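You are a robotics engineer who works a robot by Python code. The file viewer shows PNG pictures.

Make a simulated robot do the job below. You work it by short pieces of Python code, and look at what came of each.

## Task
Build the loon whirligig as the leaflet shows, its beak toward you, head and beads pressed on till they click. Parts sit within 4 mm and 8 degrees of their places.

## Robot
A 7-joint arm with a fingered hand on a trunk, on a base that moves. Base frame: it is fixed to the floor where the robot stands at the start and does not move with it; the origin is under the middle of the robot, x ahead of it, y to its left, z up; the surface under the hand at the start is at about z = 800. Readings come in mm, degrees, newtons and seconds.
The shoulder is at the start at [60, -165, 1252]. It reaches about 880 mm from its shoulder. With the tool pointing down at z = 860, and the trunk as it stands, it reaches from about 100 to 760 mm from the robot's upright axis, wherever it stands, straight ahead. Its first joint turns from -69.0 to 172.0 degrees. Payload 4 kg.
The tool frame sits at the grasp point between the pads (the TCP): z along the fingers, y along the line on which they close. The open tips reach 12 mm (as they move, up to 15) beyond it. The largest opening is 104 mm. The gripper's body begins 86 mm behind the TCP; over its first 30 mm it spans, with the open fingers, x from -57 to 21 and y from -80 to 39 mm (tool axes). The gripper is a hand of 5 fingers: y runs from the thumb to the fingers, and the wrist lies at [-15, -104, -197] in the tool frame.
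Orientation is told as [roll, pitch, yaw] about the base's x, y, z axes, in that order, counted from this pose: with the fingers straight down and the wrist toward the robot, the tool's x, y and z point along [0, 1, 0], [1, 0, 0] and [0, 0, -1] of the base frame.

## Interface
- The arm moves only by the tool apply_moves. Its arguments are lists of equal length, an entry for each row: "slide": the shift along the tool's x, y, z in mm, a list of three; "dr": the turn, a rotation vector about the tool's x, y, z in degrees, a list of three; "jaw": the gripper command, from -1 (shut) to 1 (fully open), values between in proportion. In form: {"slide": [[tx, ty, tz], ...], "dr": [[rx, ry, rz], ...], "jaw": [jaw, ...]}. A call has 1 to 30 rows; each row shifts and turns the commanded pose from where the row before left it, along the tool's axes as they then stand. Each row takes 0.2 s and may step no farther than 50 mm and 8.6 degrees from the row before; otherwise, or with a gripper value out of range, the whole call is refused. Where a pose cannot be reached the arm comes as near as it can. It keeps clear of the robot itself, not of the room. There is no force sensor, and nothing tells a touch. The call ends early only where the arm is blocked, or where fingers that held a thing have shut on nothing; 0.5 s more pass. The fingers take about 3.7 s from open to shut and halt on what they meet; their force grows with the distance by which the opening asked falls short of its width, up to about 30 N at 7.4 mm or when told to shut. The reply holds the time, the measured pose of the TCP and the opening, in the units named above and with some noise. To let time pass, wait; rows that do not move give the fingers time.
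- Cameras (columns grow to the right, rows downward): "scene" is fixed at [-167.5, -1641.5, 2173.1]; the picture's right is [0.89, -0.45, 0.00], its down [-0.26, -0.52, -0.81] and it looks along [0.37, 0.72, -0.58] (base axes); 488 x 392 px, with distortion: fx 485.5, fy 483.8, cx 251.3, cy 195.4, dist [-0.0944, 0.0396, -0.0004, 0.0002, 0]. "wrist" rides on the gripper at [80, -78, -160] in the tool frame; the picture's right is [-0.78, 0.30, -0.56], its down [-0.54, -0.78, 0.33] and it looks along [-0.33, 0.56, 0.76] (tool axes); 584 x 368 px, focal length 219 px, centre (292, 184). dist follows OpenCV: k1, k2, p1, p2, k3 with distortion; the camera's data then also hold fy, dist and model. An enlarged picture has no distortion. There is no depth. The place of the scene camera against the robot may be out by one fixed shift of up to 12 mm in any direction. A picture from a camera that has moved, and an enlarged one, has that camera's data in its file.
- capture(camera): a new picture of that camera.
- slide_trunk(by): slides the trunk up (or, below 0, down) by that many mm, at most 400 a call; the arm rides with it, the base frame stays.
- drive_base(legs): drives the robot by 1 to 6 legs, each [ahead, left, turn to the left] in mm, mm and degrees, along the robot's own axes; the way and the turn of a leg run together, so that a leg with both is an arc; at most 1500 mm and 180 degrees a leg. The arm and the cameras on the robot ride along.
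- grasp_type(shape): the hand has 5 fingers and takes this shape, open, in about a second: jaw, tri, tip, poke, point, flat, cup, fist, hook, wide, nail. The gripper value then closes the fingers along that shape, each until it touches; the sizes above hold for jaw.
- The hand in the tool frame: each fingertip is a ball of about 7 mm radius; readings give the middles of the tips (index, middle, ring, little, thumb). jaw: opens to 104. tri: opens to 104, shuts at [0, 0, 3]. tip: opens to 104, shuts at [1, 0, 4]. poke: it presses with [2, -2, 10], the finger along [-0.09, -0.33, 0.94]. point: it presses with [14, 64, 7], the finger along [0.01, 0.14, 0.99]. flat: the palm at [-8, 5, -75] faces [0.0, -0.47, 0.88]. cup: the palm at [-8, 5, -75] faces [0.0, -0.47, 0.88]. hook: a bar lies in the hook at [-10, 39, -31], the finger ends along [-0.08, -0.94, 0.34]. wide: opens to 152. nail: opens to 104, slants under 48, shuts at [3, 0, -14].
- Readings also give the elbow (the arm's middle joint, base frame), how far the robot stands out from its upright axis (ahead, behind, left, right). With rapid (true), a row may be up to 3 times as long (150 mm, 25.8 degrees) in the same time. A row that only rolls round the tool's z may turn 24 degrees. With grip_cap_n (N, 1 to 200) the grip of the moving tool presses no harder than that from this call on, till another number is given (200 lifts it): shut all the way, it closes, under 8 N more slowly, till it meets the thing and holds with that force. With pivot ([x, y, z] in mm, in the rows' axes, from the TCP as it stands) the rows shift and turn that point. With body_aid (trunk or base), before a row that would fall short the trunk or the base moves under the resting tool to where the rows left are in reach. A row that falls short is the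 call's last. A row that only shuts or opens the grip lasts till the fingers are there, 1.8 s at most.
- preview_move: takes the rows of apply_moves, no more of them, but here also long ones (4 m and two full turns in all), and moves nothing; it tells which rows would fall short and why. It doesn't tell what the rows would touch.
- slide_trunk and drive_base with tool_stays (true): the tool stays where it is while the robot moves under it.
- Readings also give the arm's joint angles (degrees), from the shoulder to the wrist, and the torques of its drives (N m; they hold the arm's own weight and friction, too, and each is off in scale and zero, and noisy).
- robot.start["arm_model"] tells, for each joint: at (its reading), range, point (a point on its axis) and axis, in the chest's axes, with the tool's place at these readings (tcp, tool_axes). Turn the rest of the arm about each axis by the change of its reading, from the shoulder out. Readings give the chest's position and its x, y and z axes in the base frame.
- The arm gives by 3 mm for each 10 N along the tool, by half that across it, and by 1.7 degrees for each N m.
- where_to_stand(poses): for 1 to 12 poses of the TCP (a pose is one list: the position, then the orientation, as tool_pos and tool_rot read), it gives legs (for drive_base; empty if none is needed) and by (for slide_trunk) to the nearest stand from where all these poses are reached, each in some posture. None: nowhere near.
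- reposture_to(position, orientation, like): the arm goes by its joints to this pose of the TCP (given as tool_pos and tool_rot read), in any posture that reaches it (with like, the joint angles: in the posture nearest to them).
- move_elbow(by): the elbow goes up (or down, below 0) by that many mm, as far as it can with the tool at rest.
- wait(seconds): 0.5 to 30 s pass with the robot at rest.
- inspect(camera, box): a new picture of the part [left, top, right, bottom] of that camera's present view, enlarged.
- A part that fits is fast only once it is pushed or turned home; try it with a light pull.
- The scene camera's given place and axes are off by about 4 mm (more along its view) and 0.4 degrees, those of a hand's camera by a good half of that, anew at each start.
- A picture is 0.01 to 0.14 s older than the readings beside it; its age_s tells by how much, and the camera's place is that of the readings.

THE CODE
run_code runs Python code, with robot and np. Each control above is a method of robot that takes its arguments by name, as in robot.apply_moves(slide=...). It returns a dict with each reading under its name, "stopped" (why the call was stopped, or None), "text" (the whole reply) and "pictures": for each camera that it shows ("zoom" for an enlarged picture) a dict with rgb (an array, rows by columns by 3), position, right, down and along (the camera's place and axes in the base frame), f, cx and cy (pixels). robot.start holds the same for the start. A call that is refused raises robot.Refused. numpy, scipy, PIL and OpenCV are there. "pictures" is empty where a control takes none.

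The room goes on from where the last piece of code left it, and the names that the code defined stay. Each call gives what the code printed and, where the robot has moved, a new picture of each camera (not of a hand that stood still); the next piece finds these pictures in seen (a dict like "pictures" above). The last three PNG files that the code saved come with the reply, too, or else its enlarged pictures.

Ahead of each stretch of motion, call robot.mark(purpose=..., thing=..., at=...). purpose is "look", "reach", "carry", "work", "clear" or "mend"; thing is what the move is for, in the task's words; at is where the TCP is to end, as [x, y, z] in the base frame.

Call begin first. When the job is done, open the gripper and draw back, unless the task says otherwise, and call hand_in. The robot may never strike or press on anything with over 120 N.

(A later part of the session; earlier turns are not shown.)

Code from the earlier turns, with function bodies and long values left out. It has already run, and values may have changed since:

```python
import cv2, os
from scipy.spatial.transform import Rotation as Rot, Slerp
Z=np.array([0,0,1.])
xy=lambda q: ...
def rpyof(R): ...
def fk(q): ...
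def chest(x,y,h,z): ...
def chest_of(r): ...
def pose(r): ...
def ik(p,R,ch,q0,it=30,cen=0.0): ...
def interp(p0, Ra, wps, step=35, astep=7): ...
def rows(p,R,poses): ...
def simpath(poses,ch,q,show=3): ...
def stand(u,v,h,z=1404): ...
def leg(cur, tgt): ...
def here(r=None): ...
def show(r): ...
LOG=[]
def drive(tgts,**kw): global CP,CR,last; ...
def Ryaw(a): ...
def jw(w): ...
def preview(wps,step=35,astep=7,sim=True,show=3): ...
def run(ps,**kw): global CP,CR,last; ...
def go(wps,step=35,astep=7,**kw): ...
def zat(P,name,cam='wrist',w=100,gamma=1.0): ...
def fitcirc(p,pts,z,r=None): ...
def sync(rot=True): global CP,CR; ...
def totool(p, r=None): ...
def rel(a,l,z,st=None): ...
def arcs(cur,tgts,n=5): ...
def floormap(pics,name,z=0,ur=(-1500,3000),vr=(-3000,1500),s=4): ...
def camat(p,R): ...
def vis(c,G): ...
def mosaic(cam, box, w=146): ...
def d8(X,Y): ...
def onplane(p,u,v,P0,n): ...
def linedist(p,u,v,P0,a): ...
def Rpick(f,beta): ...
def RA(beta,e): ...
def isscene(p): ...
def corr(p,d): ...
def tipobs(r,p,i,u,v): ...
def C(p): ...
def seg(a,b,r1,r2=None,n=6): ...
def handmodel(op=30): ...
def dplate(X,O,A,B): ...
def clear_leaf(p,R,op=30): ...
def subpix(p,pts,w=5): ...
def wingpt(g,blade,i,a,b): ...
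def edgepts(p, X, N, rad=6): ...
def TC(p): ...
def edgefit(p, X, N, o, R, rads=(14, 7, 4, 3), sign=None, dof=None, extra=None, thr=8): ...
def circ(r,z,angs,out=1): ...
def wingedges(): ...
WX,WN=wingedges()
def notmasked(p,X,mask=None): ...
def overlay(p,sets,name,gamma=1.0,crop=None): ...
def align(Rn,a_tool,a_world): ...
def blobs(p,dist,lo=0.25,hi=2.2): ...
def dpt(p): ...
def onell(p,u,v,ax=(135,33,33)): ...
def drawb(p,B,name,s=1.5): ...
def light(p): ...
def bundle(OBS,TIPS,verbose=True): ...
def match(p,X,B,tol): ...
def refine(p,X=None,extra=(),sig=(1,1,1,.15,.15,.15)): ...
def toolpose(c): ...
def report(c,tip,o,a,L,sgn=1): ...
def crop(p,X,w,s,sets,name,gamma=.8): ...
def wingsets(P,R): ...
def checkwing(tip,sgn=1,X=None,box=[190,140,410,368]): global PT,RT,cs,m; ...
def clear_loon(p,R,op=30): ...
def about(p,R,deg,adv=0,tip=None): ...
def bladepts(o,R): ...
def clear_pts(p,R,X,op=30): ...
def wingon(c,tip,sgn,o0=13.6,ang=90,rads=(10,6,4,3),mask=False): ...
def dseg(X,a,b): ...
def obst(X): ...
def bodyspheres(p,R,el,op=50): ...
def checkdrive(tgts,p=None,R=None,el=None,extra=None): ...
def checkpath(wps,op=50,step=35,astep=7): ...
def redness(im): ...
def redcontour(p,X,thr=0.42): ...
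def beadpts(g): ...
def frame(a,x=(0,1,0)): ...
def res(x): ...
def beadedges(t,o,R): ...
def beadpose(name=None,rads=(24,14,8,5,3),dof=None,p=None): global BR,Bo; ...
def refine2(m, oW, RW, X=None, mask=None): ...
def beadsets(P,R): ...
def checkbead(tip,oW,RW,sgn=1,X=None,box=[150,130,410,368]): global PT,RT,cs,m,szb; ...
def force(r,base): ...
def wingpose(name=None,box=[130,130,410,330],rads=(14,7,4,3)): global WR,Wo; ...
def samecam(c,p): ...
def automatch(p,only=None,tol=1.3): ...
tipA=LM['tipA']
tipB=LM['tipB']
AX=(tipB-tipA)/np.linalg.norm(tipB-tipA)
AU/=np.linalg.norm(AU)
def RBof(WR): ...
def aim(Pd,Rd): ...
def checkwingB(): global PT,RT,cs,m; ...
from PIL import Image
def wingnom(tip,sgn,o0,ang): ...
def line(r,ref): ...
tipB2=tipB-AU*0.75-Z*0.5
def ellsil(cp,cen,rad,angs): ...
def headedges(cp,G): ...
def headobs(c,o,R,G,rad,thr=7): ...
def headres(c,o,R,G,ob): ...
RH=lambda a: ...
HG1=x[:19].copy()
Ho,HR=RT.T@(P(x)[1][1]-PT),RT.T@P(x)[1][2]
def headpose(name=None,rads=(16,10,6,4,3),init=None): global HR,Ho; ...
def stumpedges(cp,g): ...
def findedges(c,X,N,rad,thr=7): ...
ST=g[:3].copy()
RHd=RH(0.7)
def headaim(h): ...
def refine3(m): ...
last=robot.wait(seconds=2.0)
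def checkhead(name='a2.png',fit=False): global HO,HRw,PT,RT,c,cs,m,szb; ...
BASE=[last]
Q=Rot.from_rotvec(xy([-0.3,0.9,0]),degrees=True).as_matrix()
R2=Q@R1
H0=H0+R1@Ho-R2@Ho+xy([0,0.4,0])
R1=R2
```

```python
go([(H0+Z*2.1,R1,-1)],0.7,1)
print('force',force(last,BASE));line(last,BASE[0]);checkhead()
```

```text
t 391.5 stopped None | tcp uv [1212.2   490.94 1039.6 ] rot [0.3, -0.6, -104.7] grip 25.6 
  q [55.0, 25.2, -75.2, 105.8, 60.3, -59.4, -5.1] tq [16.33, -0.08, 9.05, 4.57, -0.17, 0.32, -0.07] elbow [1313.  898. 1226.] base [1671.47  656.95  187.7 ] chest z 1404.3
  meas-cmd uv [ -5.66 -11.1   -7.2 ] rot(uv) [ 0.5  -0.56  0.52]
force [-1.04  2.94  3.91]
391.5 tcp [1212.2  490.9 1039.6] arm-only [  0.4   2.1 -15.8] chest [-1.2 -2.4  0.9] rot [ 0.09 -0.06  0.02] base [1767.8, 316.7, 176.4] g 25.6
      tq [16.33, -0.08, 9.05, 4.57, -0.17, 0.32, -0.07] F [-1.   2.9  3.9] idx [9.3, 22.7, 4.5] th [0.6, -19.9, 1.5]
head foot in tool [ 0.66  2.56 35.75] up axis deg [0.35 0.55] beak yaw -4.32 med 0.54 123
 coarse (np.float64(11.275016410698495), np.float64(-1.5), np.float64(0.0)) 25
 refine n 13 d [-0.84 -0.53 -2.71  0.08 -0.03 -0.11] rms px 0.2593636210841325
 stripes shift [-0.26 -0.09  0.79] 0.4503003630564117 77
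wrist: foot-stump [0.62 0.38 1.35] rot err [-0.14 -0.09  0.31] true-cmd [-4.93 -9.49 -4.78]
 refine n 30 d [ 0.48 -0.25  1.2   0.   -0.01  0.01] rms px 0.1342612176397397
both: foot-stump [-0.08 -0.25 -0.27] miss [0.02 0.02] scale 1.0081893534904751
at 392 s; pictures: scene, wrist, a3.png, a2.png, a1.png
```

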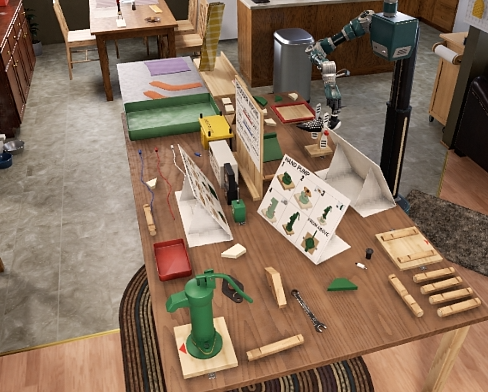

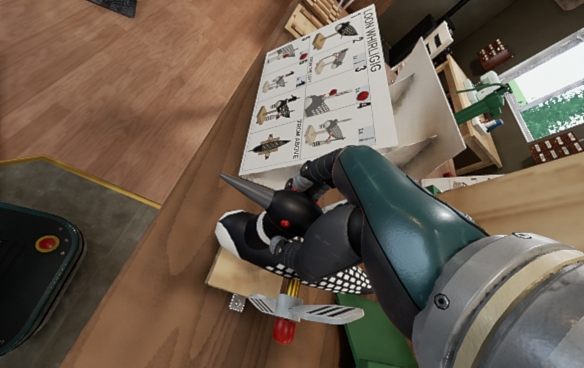

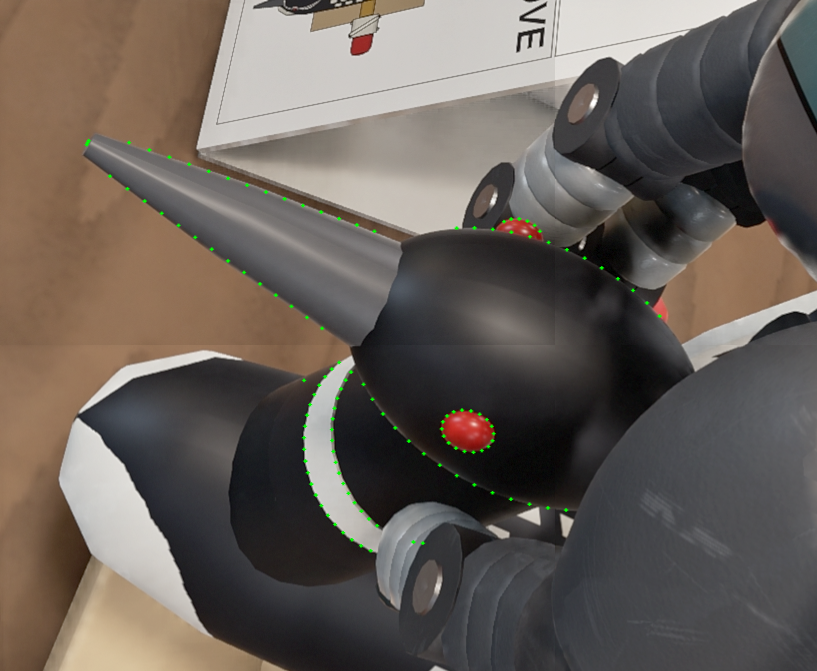

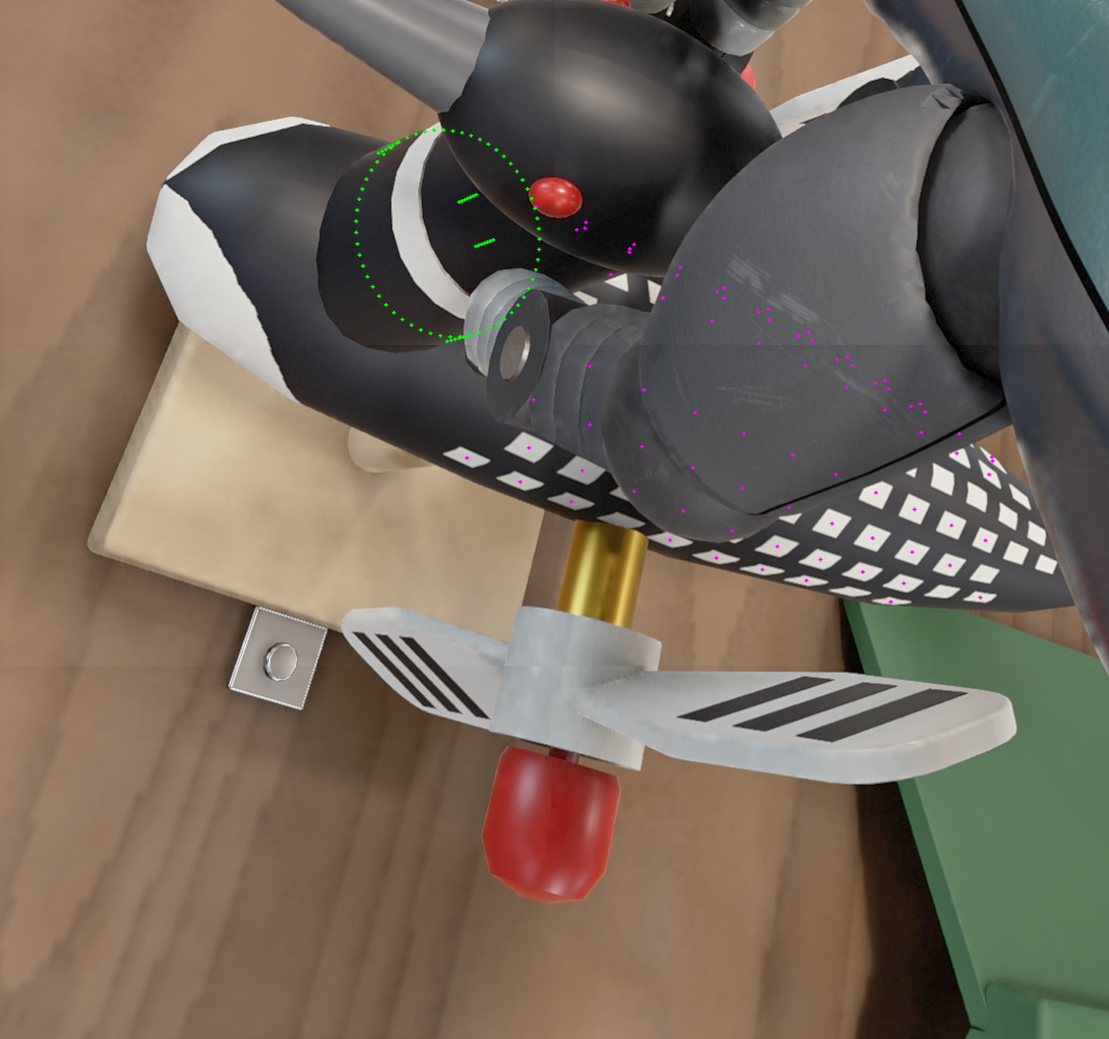

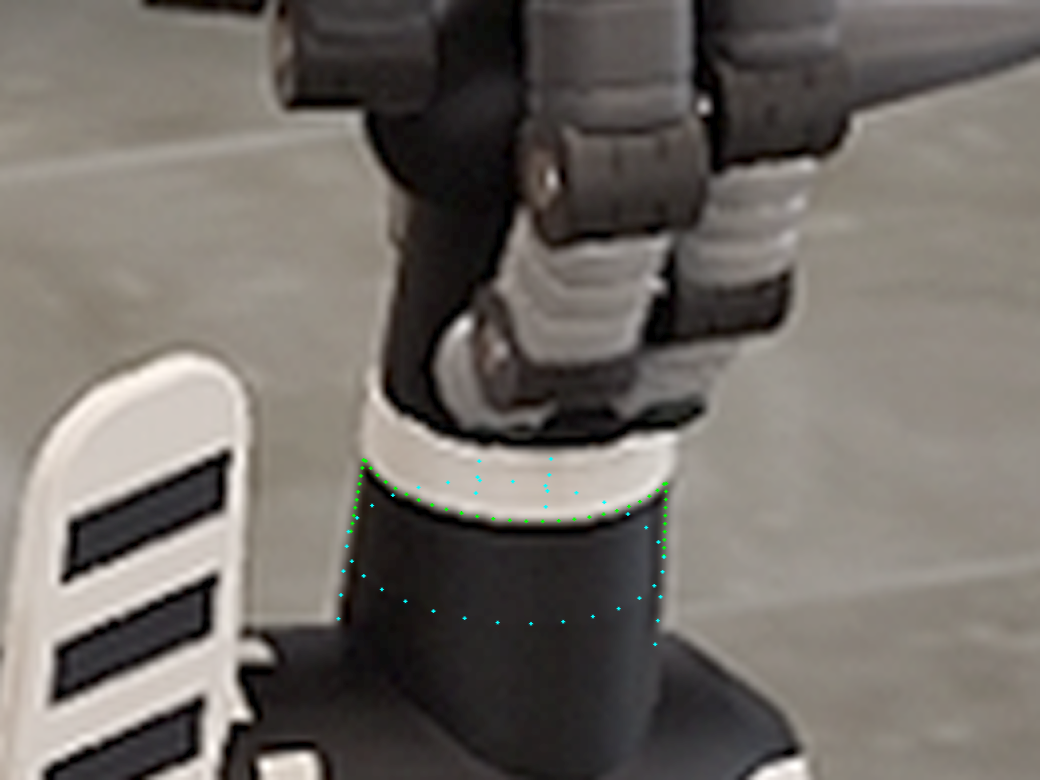

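```python
Pend=xy([1295,490,1175]);off=xy([5,9.3,2.5])
robot.mark(purpose='clear',thing='head',at=[float(v) for v in Pend])
p0=H0-Z*0.5
go([(p0,R1,-1,1.5),(p0,R1,jw(64)),(p0+Z*20,R1,jw(76),10),(p0+Z*65,R1,jw(92),15),(p0+xy([25,0,105]),R1,1,24),(Pend+off,R1,1,22)],20,5)
last=robot.wait(seconds=1.5);LOG.append(last);show(last)
m=mosaic('wrist',[230,120,400,300],w=100)
Image.fromarray((255*(m['rgb']/255.)**.8).astype(np.uint8)).save('a2.png')
sz=zat(xy([1150,480,965]),'a1.png','scene',w=100)
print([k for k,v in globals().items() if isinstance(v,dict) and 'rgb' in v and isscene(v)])
```

```text
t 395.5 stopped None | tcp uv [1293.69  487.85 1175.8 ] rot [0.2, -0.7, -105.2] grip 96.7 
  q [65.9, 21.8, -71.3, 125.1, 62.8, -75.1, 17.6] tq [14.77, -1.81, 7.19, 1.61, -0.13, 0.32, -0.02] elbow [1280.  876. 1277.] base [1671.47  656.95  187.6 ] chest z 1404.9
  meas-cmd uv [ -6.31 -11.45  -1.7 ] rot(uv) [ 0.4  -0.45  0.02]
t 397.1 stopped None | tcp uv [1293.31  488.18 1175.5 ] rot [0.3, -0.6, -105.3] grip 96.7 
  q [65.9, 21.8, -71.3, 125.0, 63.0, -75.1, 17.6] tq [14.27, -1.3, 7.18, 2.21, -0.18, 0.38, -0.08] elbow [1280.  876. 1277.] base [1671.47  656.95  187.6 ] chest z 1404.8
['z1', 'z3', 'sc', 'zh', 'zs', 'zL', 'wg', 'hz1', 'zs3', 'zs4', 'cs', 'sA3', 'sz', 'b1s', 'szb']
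at 399 s; pictures: scene, wrist, a2.png, a1.png
```

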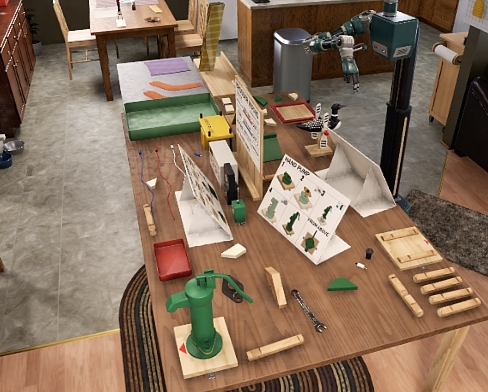

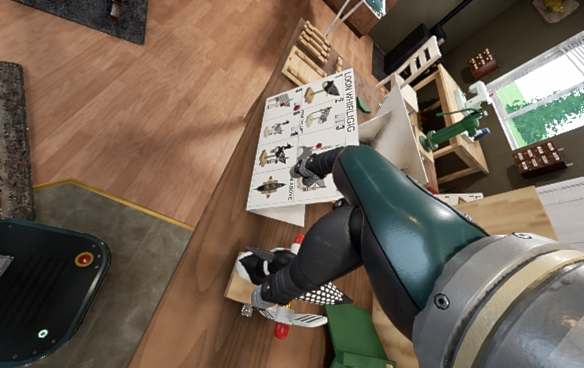

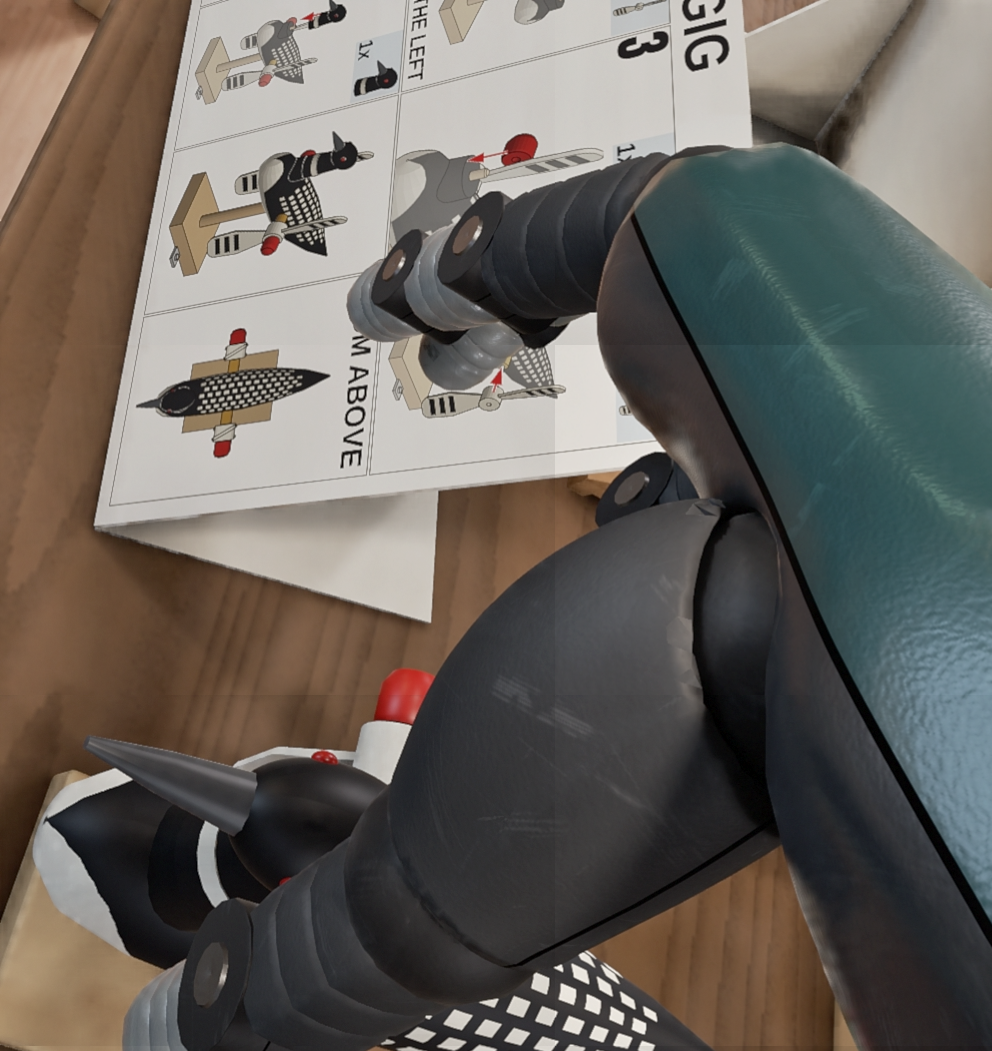

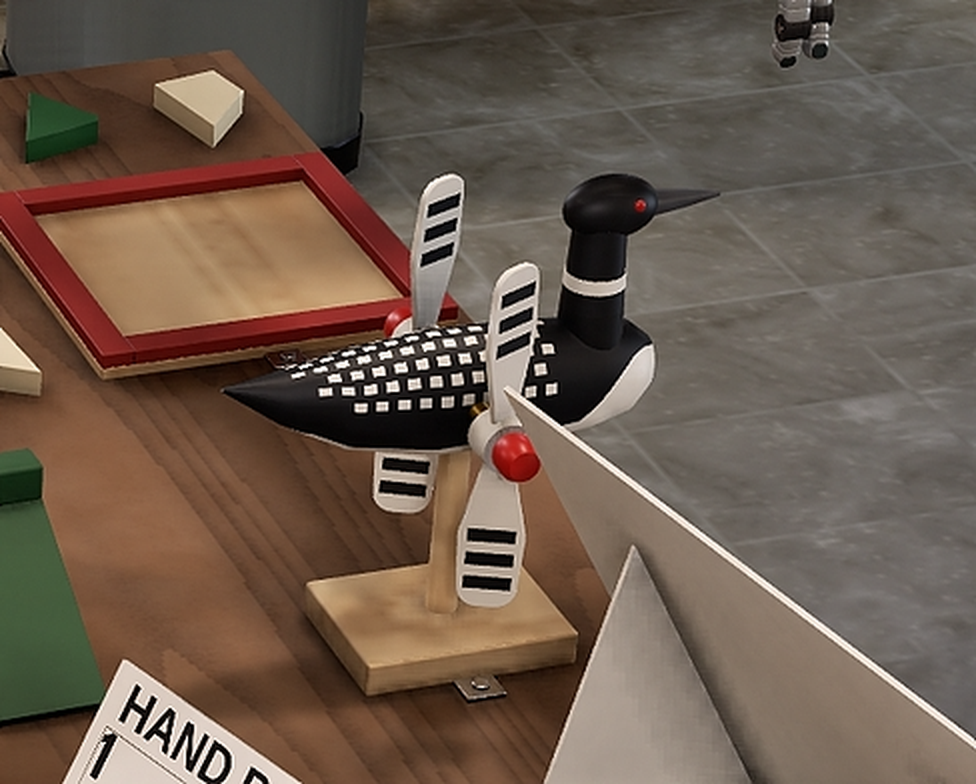

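```python
m=mosaic('wrist',[215,220,375,350],w=100);c=refine3(m)
szb=zat(xy([1165,470,975]),None,'scene',w=82);cs=refine(szb,sig=(3,3,3,.1,.1,.1))
print('A',end=' ');oA2,RA2=wingon(cs,tipA,1,ang=90,rads=(5,4,3))
print('B',end=' ');oB2,RB2=wingon(c,tipB,-1,o0=13.4,ang=87,rads=(4,3))
def beadrings(tip,sgn,d=0):
    return np.array([tip+sgn*AX*(11.65-t+d)+r*(np.cos(a)*AU+np.sin(a)*Z) for t,r in ((1.8,13.05),(16.5,13.05),(21.9,9.9)) for a in np.linspace(0,6.283,36)])
hp_=lambda cam:ST+headedges(RHd.T@(cam['position']-ST),HG1)[0][::2]@RHd.T
a=crop(c,tipA,70,4,[(beadrings(tipA,1),(0,255,0))],'t1.png');b=crop(c,tipB,70,4,[(beadrings(tipB2,-1),(0,255,0))],'t2.png')
d=crop(cs,tipA,70,4,[(beadrings(tipA,1),(0,255,0))],'t3.png');e=crop(cs,ST+Z*35+AU*20,140,2,[(hp_(cs),(0,255,0))],'t4.png')
W=Image.new('RGB',(1120,840))
for k,n in enumerate(['t1.png','t2.png','t3.png','t4.png']): W.paste(Image.open(n),(560*(k%2),420*(k//2)))
s0=robot.start['pictures']['scene']['rgb'];s1=robot.capture(camera='scene')['pictures']['scene']['rgb']
overlay(c,[(hp_(c),(0,255,0)),(oB2+WX@RB2.T,(255,0,0))],'a3.png',.7)
W.save('a1.png')
Image.fromarray(np.hstack([s0,s1])).resize((1952,784),Image.LANCZOS).save('a2.png')
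```

```text
coarse (np.float64(16.695815440525436), np.float64(1.0), np.float64(1.5)) 28
 refine n 17 d [ 0.4   0.62  0.46  0.04 -0.08 -0.04] rms px 0.17537036378532117
 refine n 29 d [ 0.32 -0.33  1.11  0.01 -0.01  0.01] rms px 0.12652320044582163
A wing outer face in from tip 13.559909051933316 blade elev 89.76490656871435 0.5920510266919768 120
B wing outer face in from tip 13.31759754045699 blade elev 87.332212065883 0.5413213958423494 75
at 402 s; pictures: a3.png, a1.png, a2.png
```

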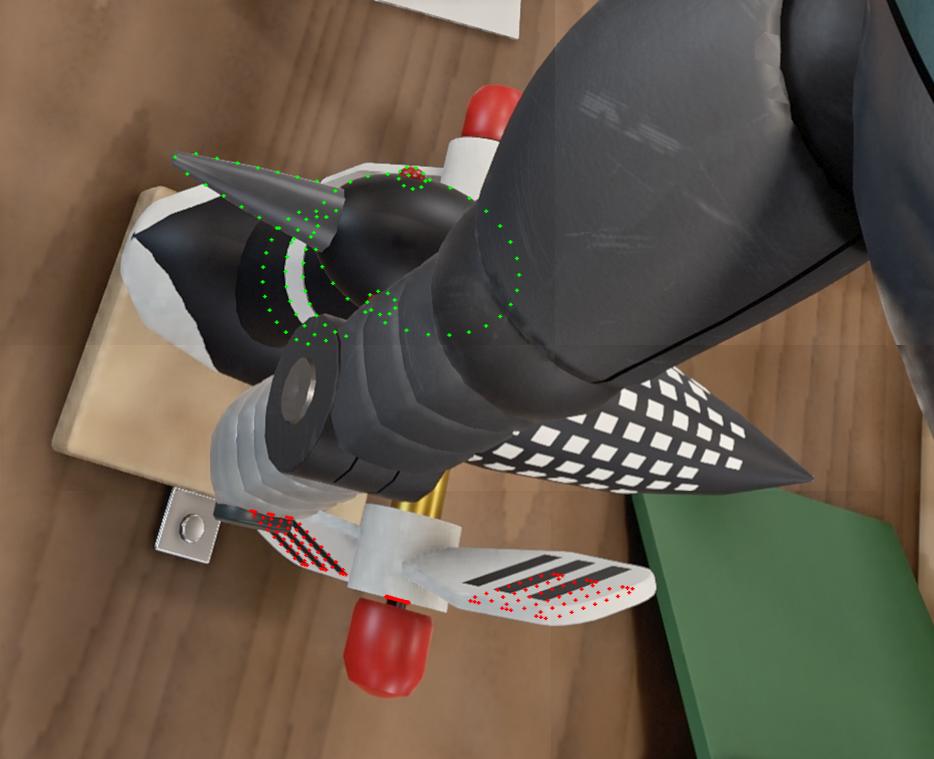

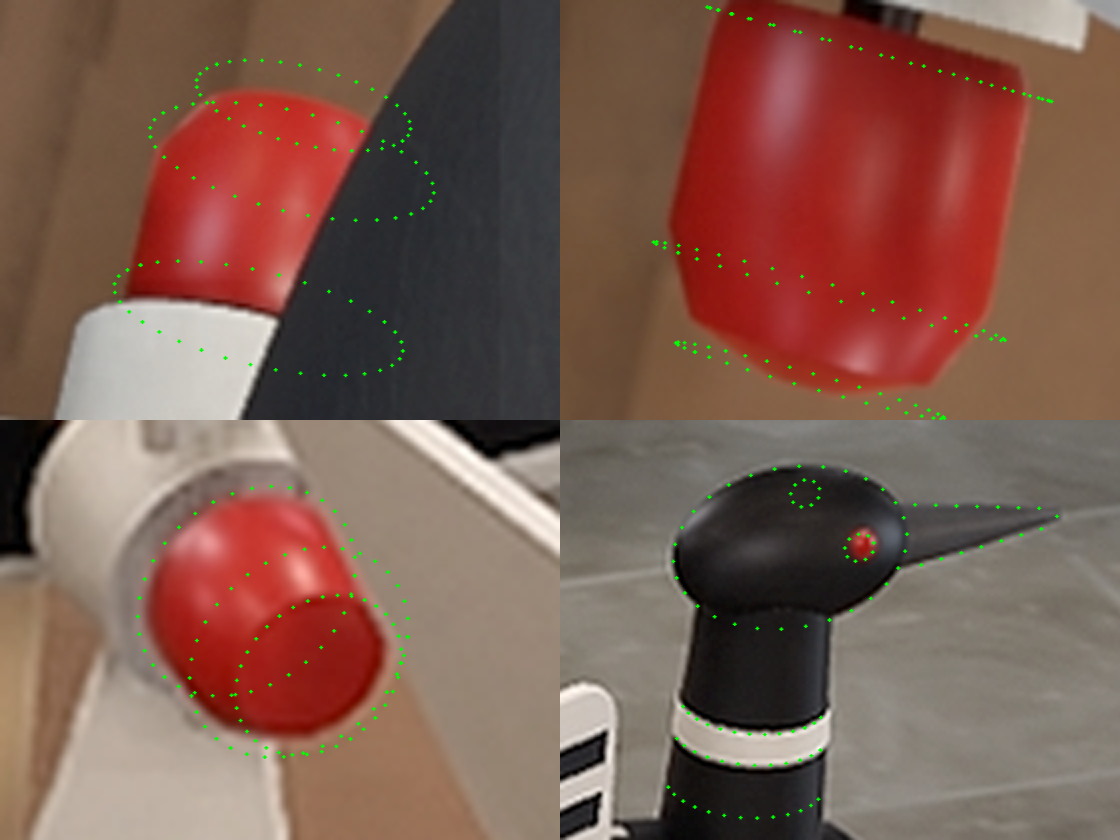

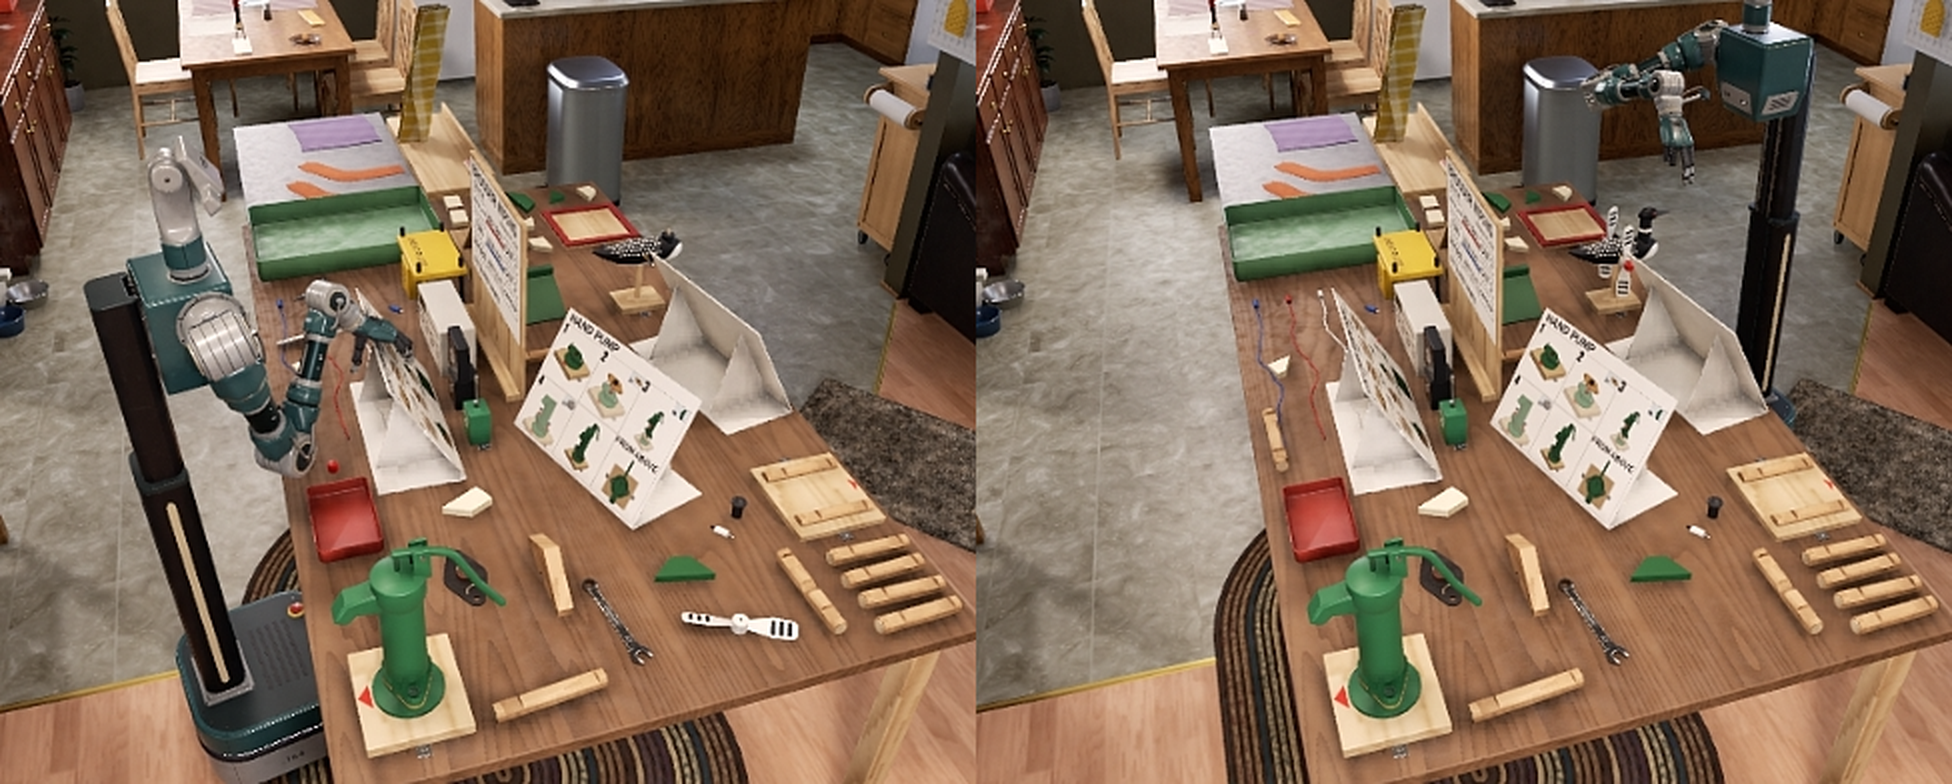

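```python
import time
za=zat(xy([1165,470,975]),None,'scene',w=82);time.sleep(2);zb2=zat(xy([1165,470,975]),None,'scene',w=82)
g=lambda p:cv2.GaussianBlur(p['rgb'].astype(np.float32).mean(2),(0,0),1.2)
print(np.abs(g(szb)-g(zb2)).max(),np.abs(g(za)-g(zb2)).max())
Image.fromarray(np.hstack([zb2['rgb'],np.repeat(np.clip(np.abs(g(szb)-g(zb2))*8,0,255)[...,None],3,2).astype(np.uint8)])).save('a1.png')
```

```text
5.206337 4.007744
at 406 s; pictures: a1.png
```

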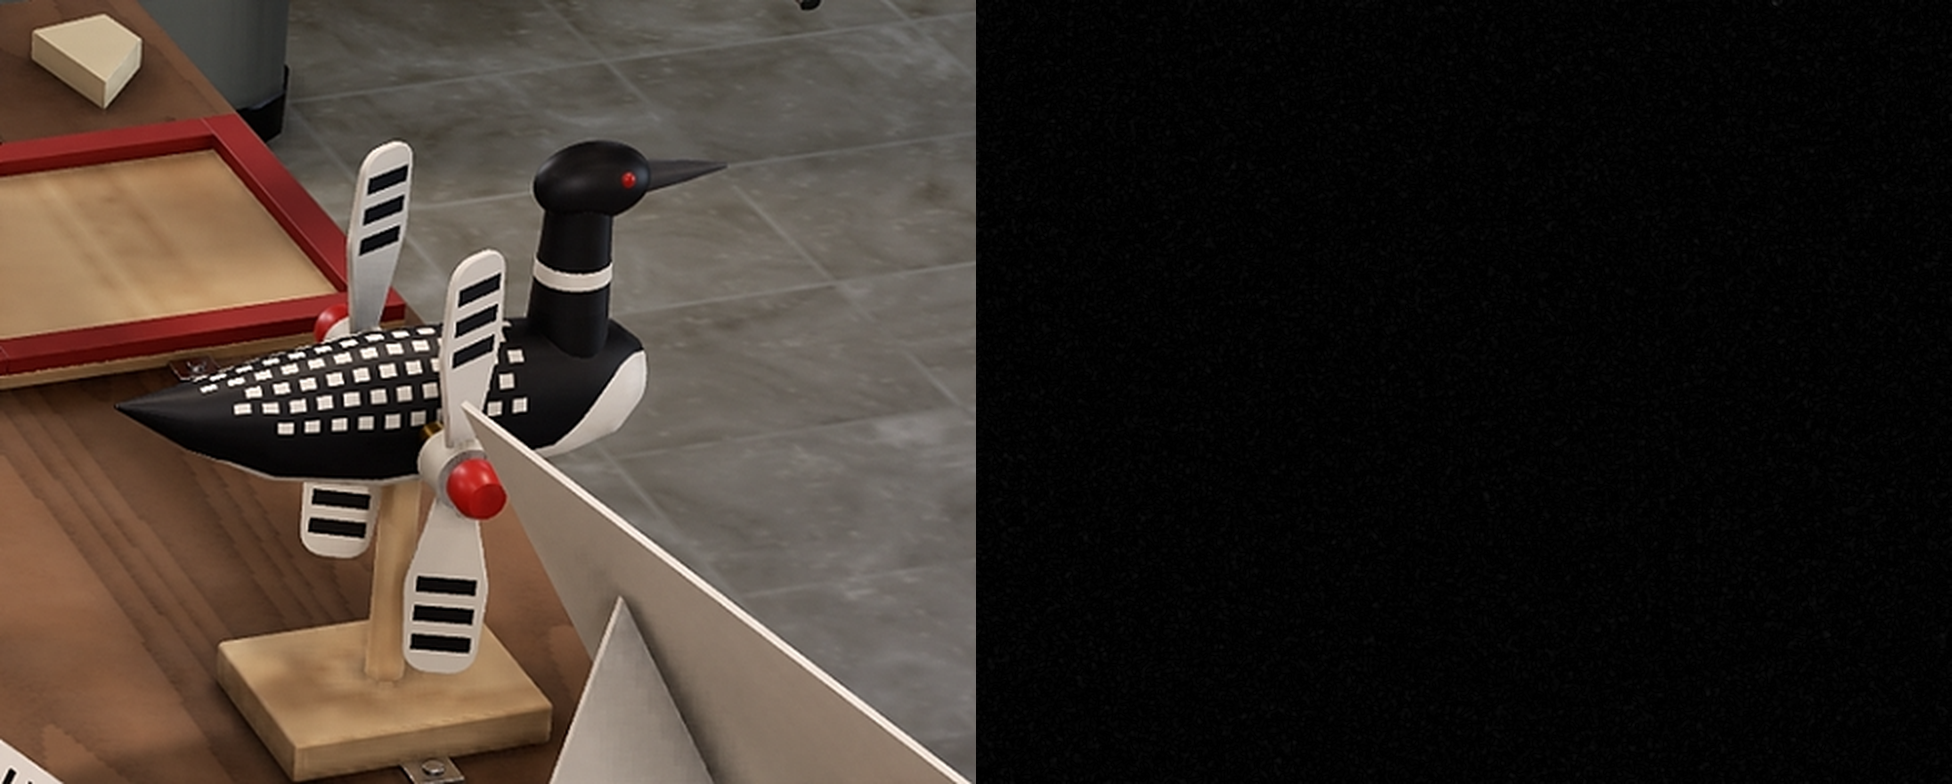

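Request:
hand_in()

```text
Handed in.
```

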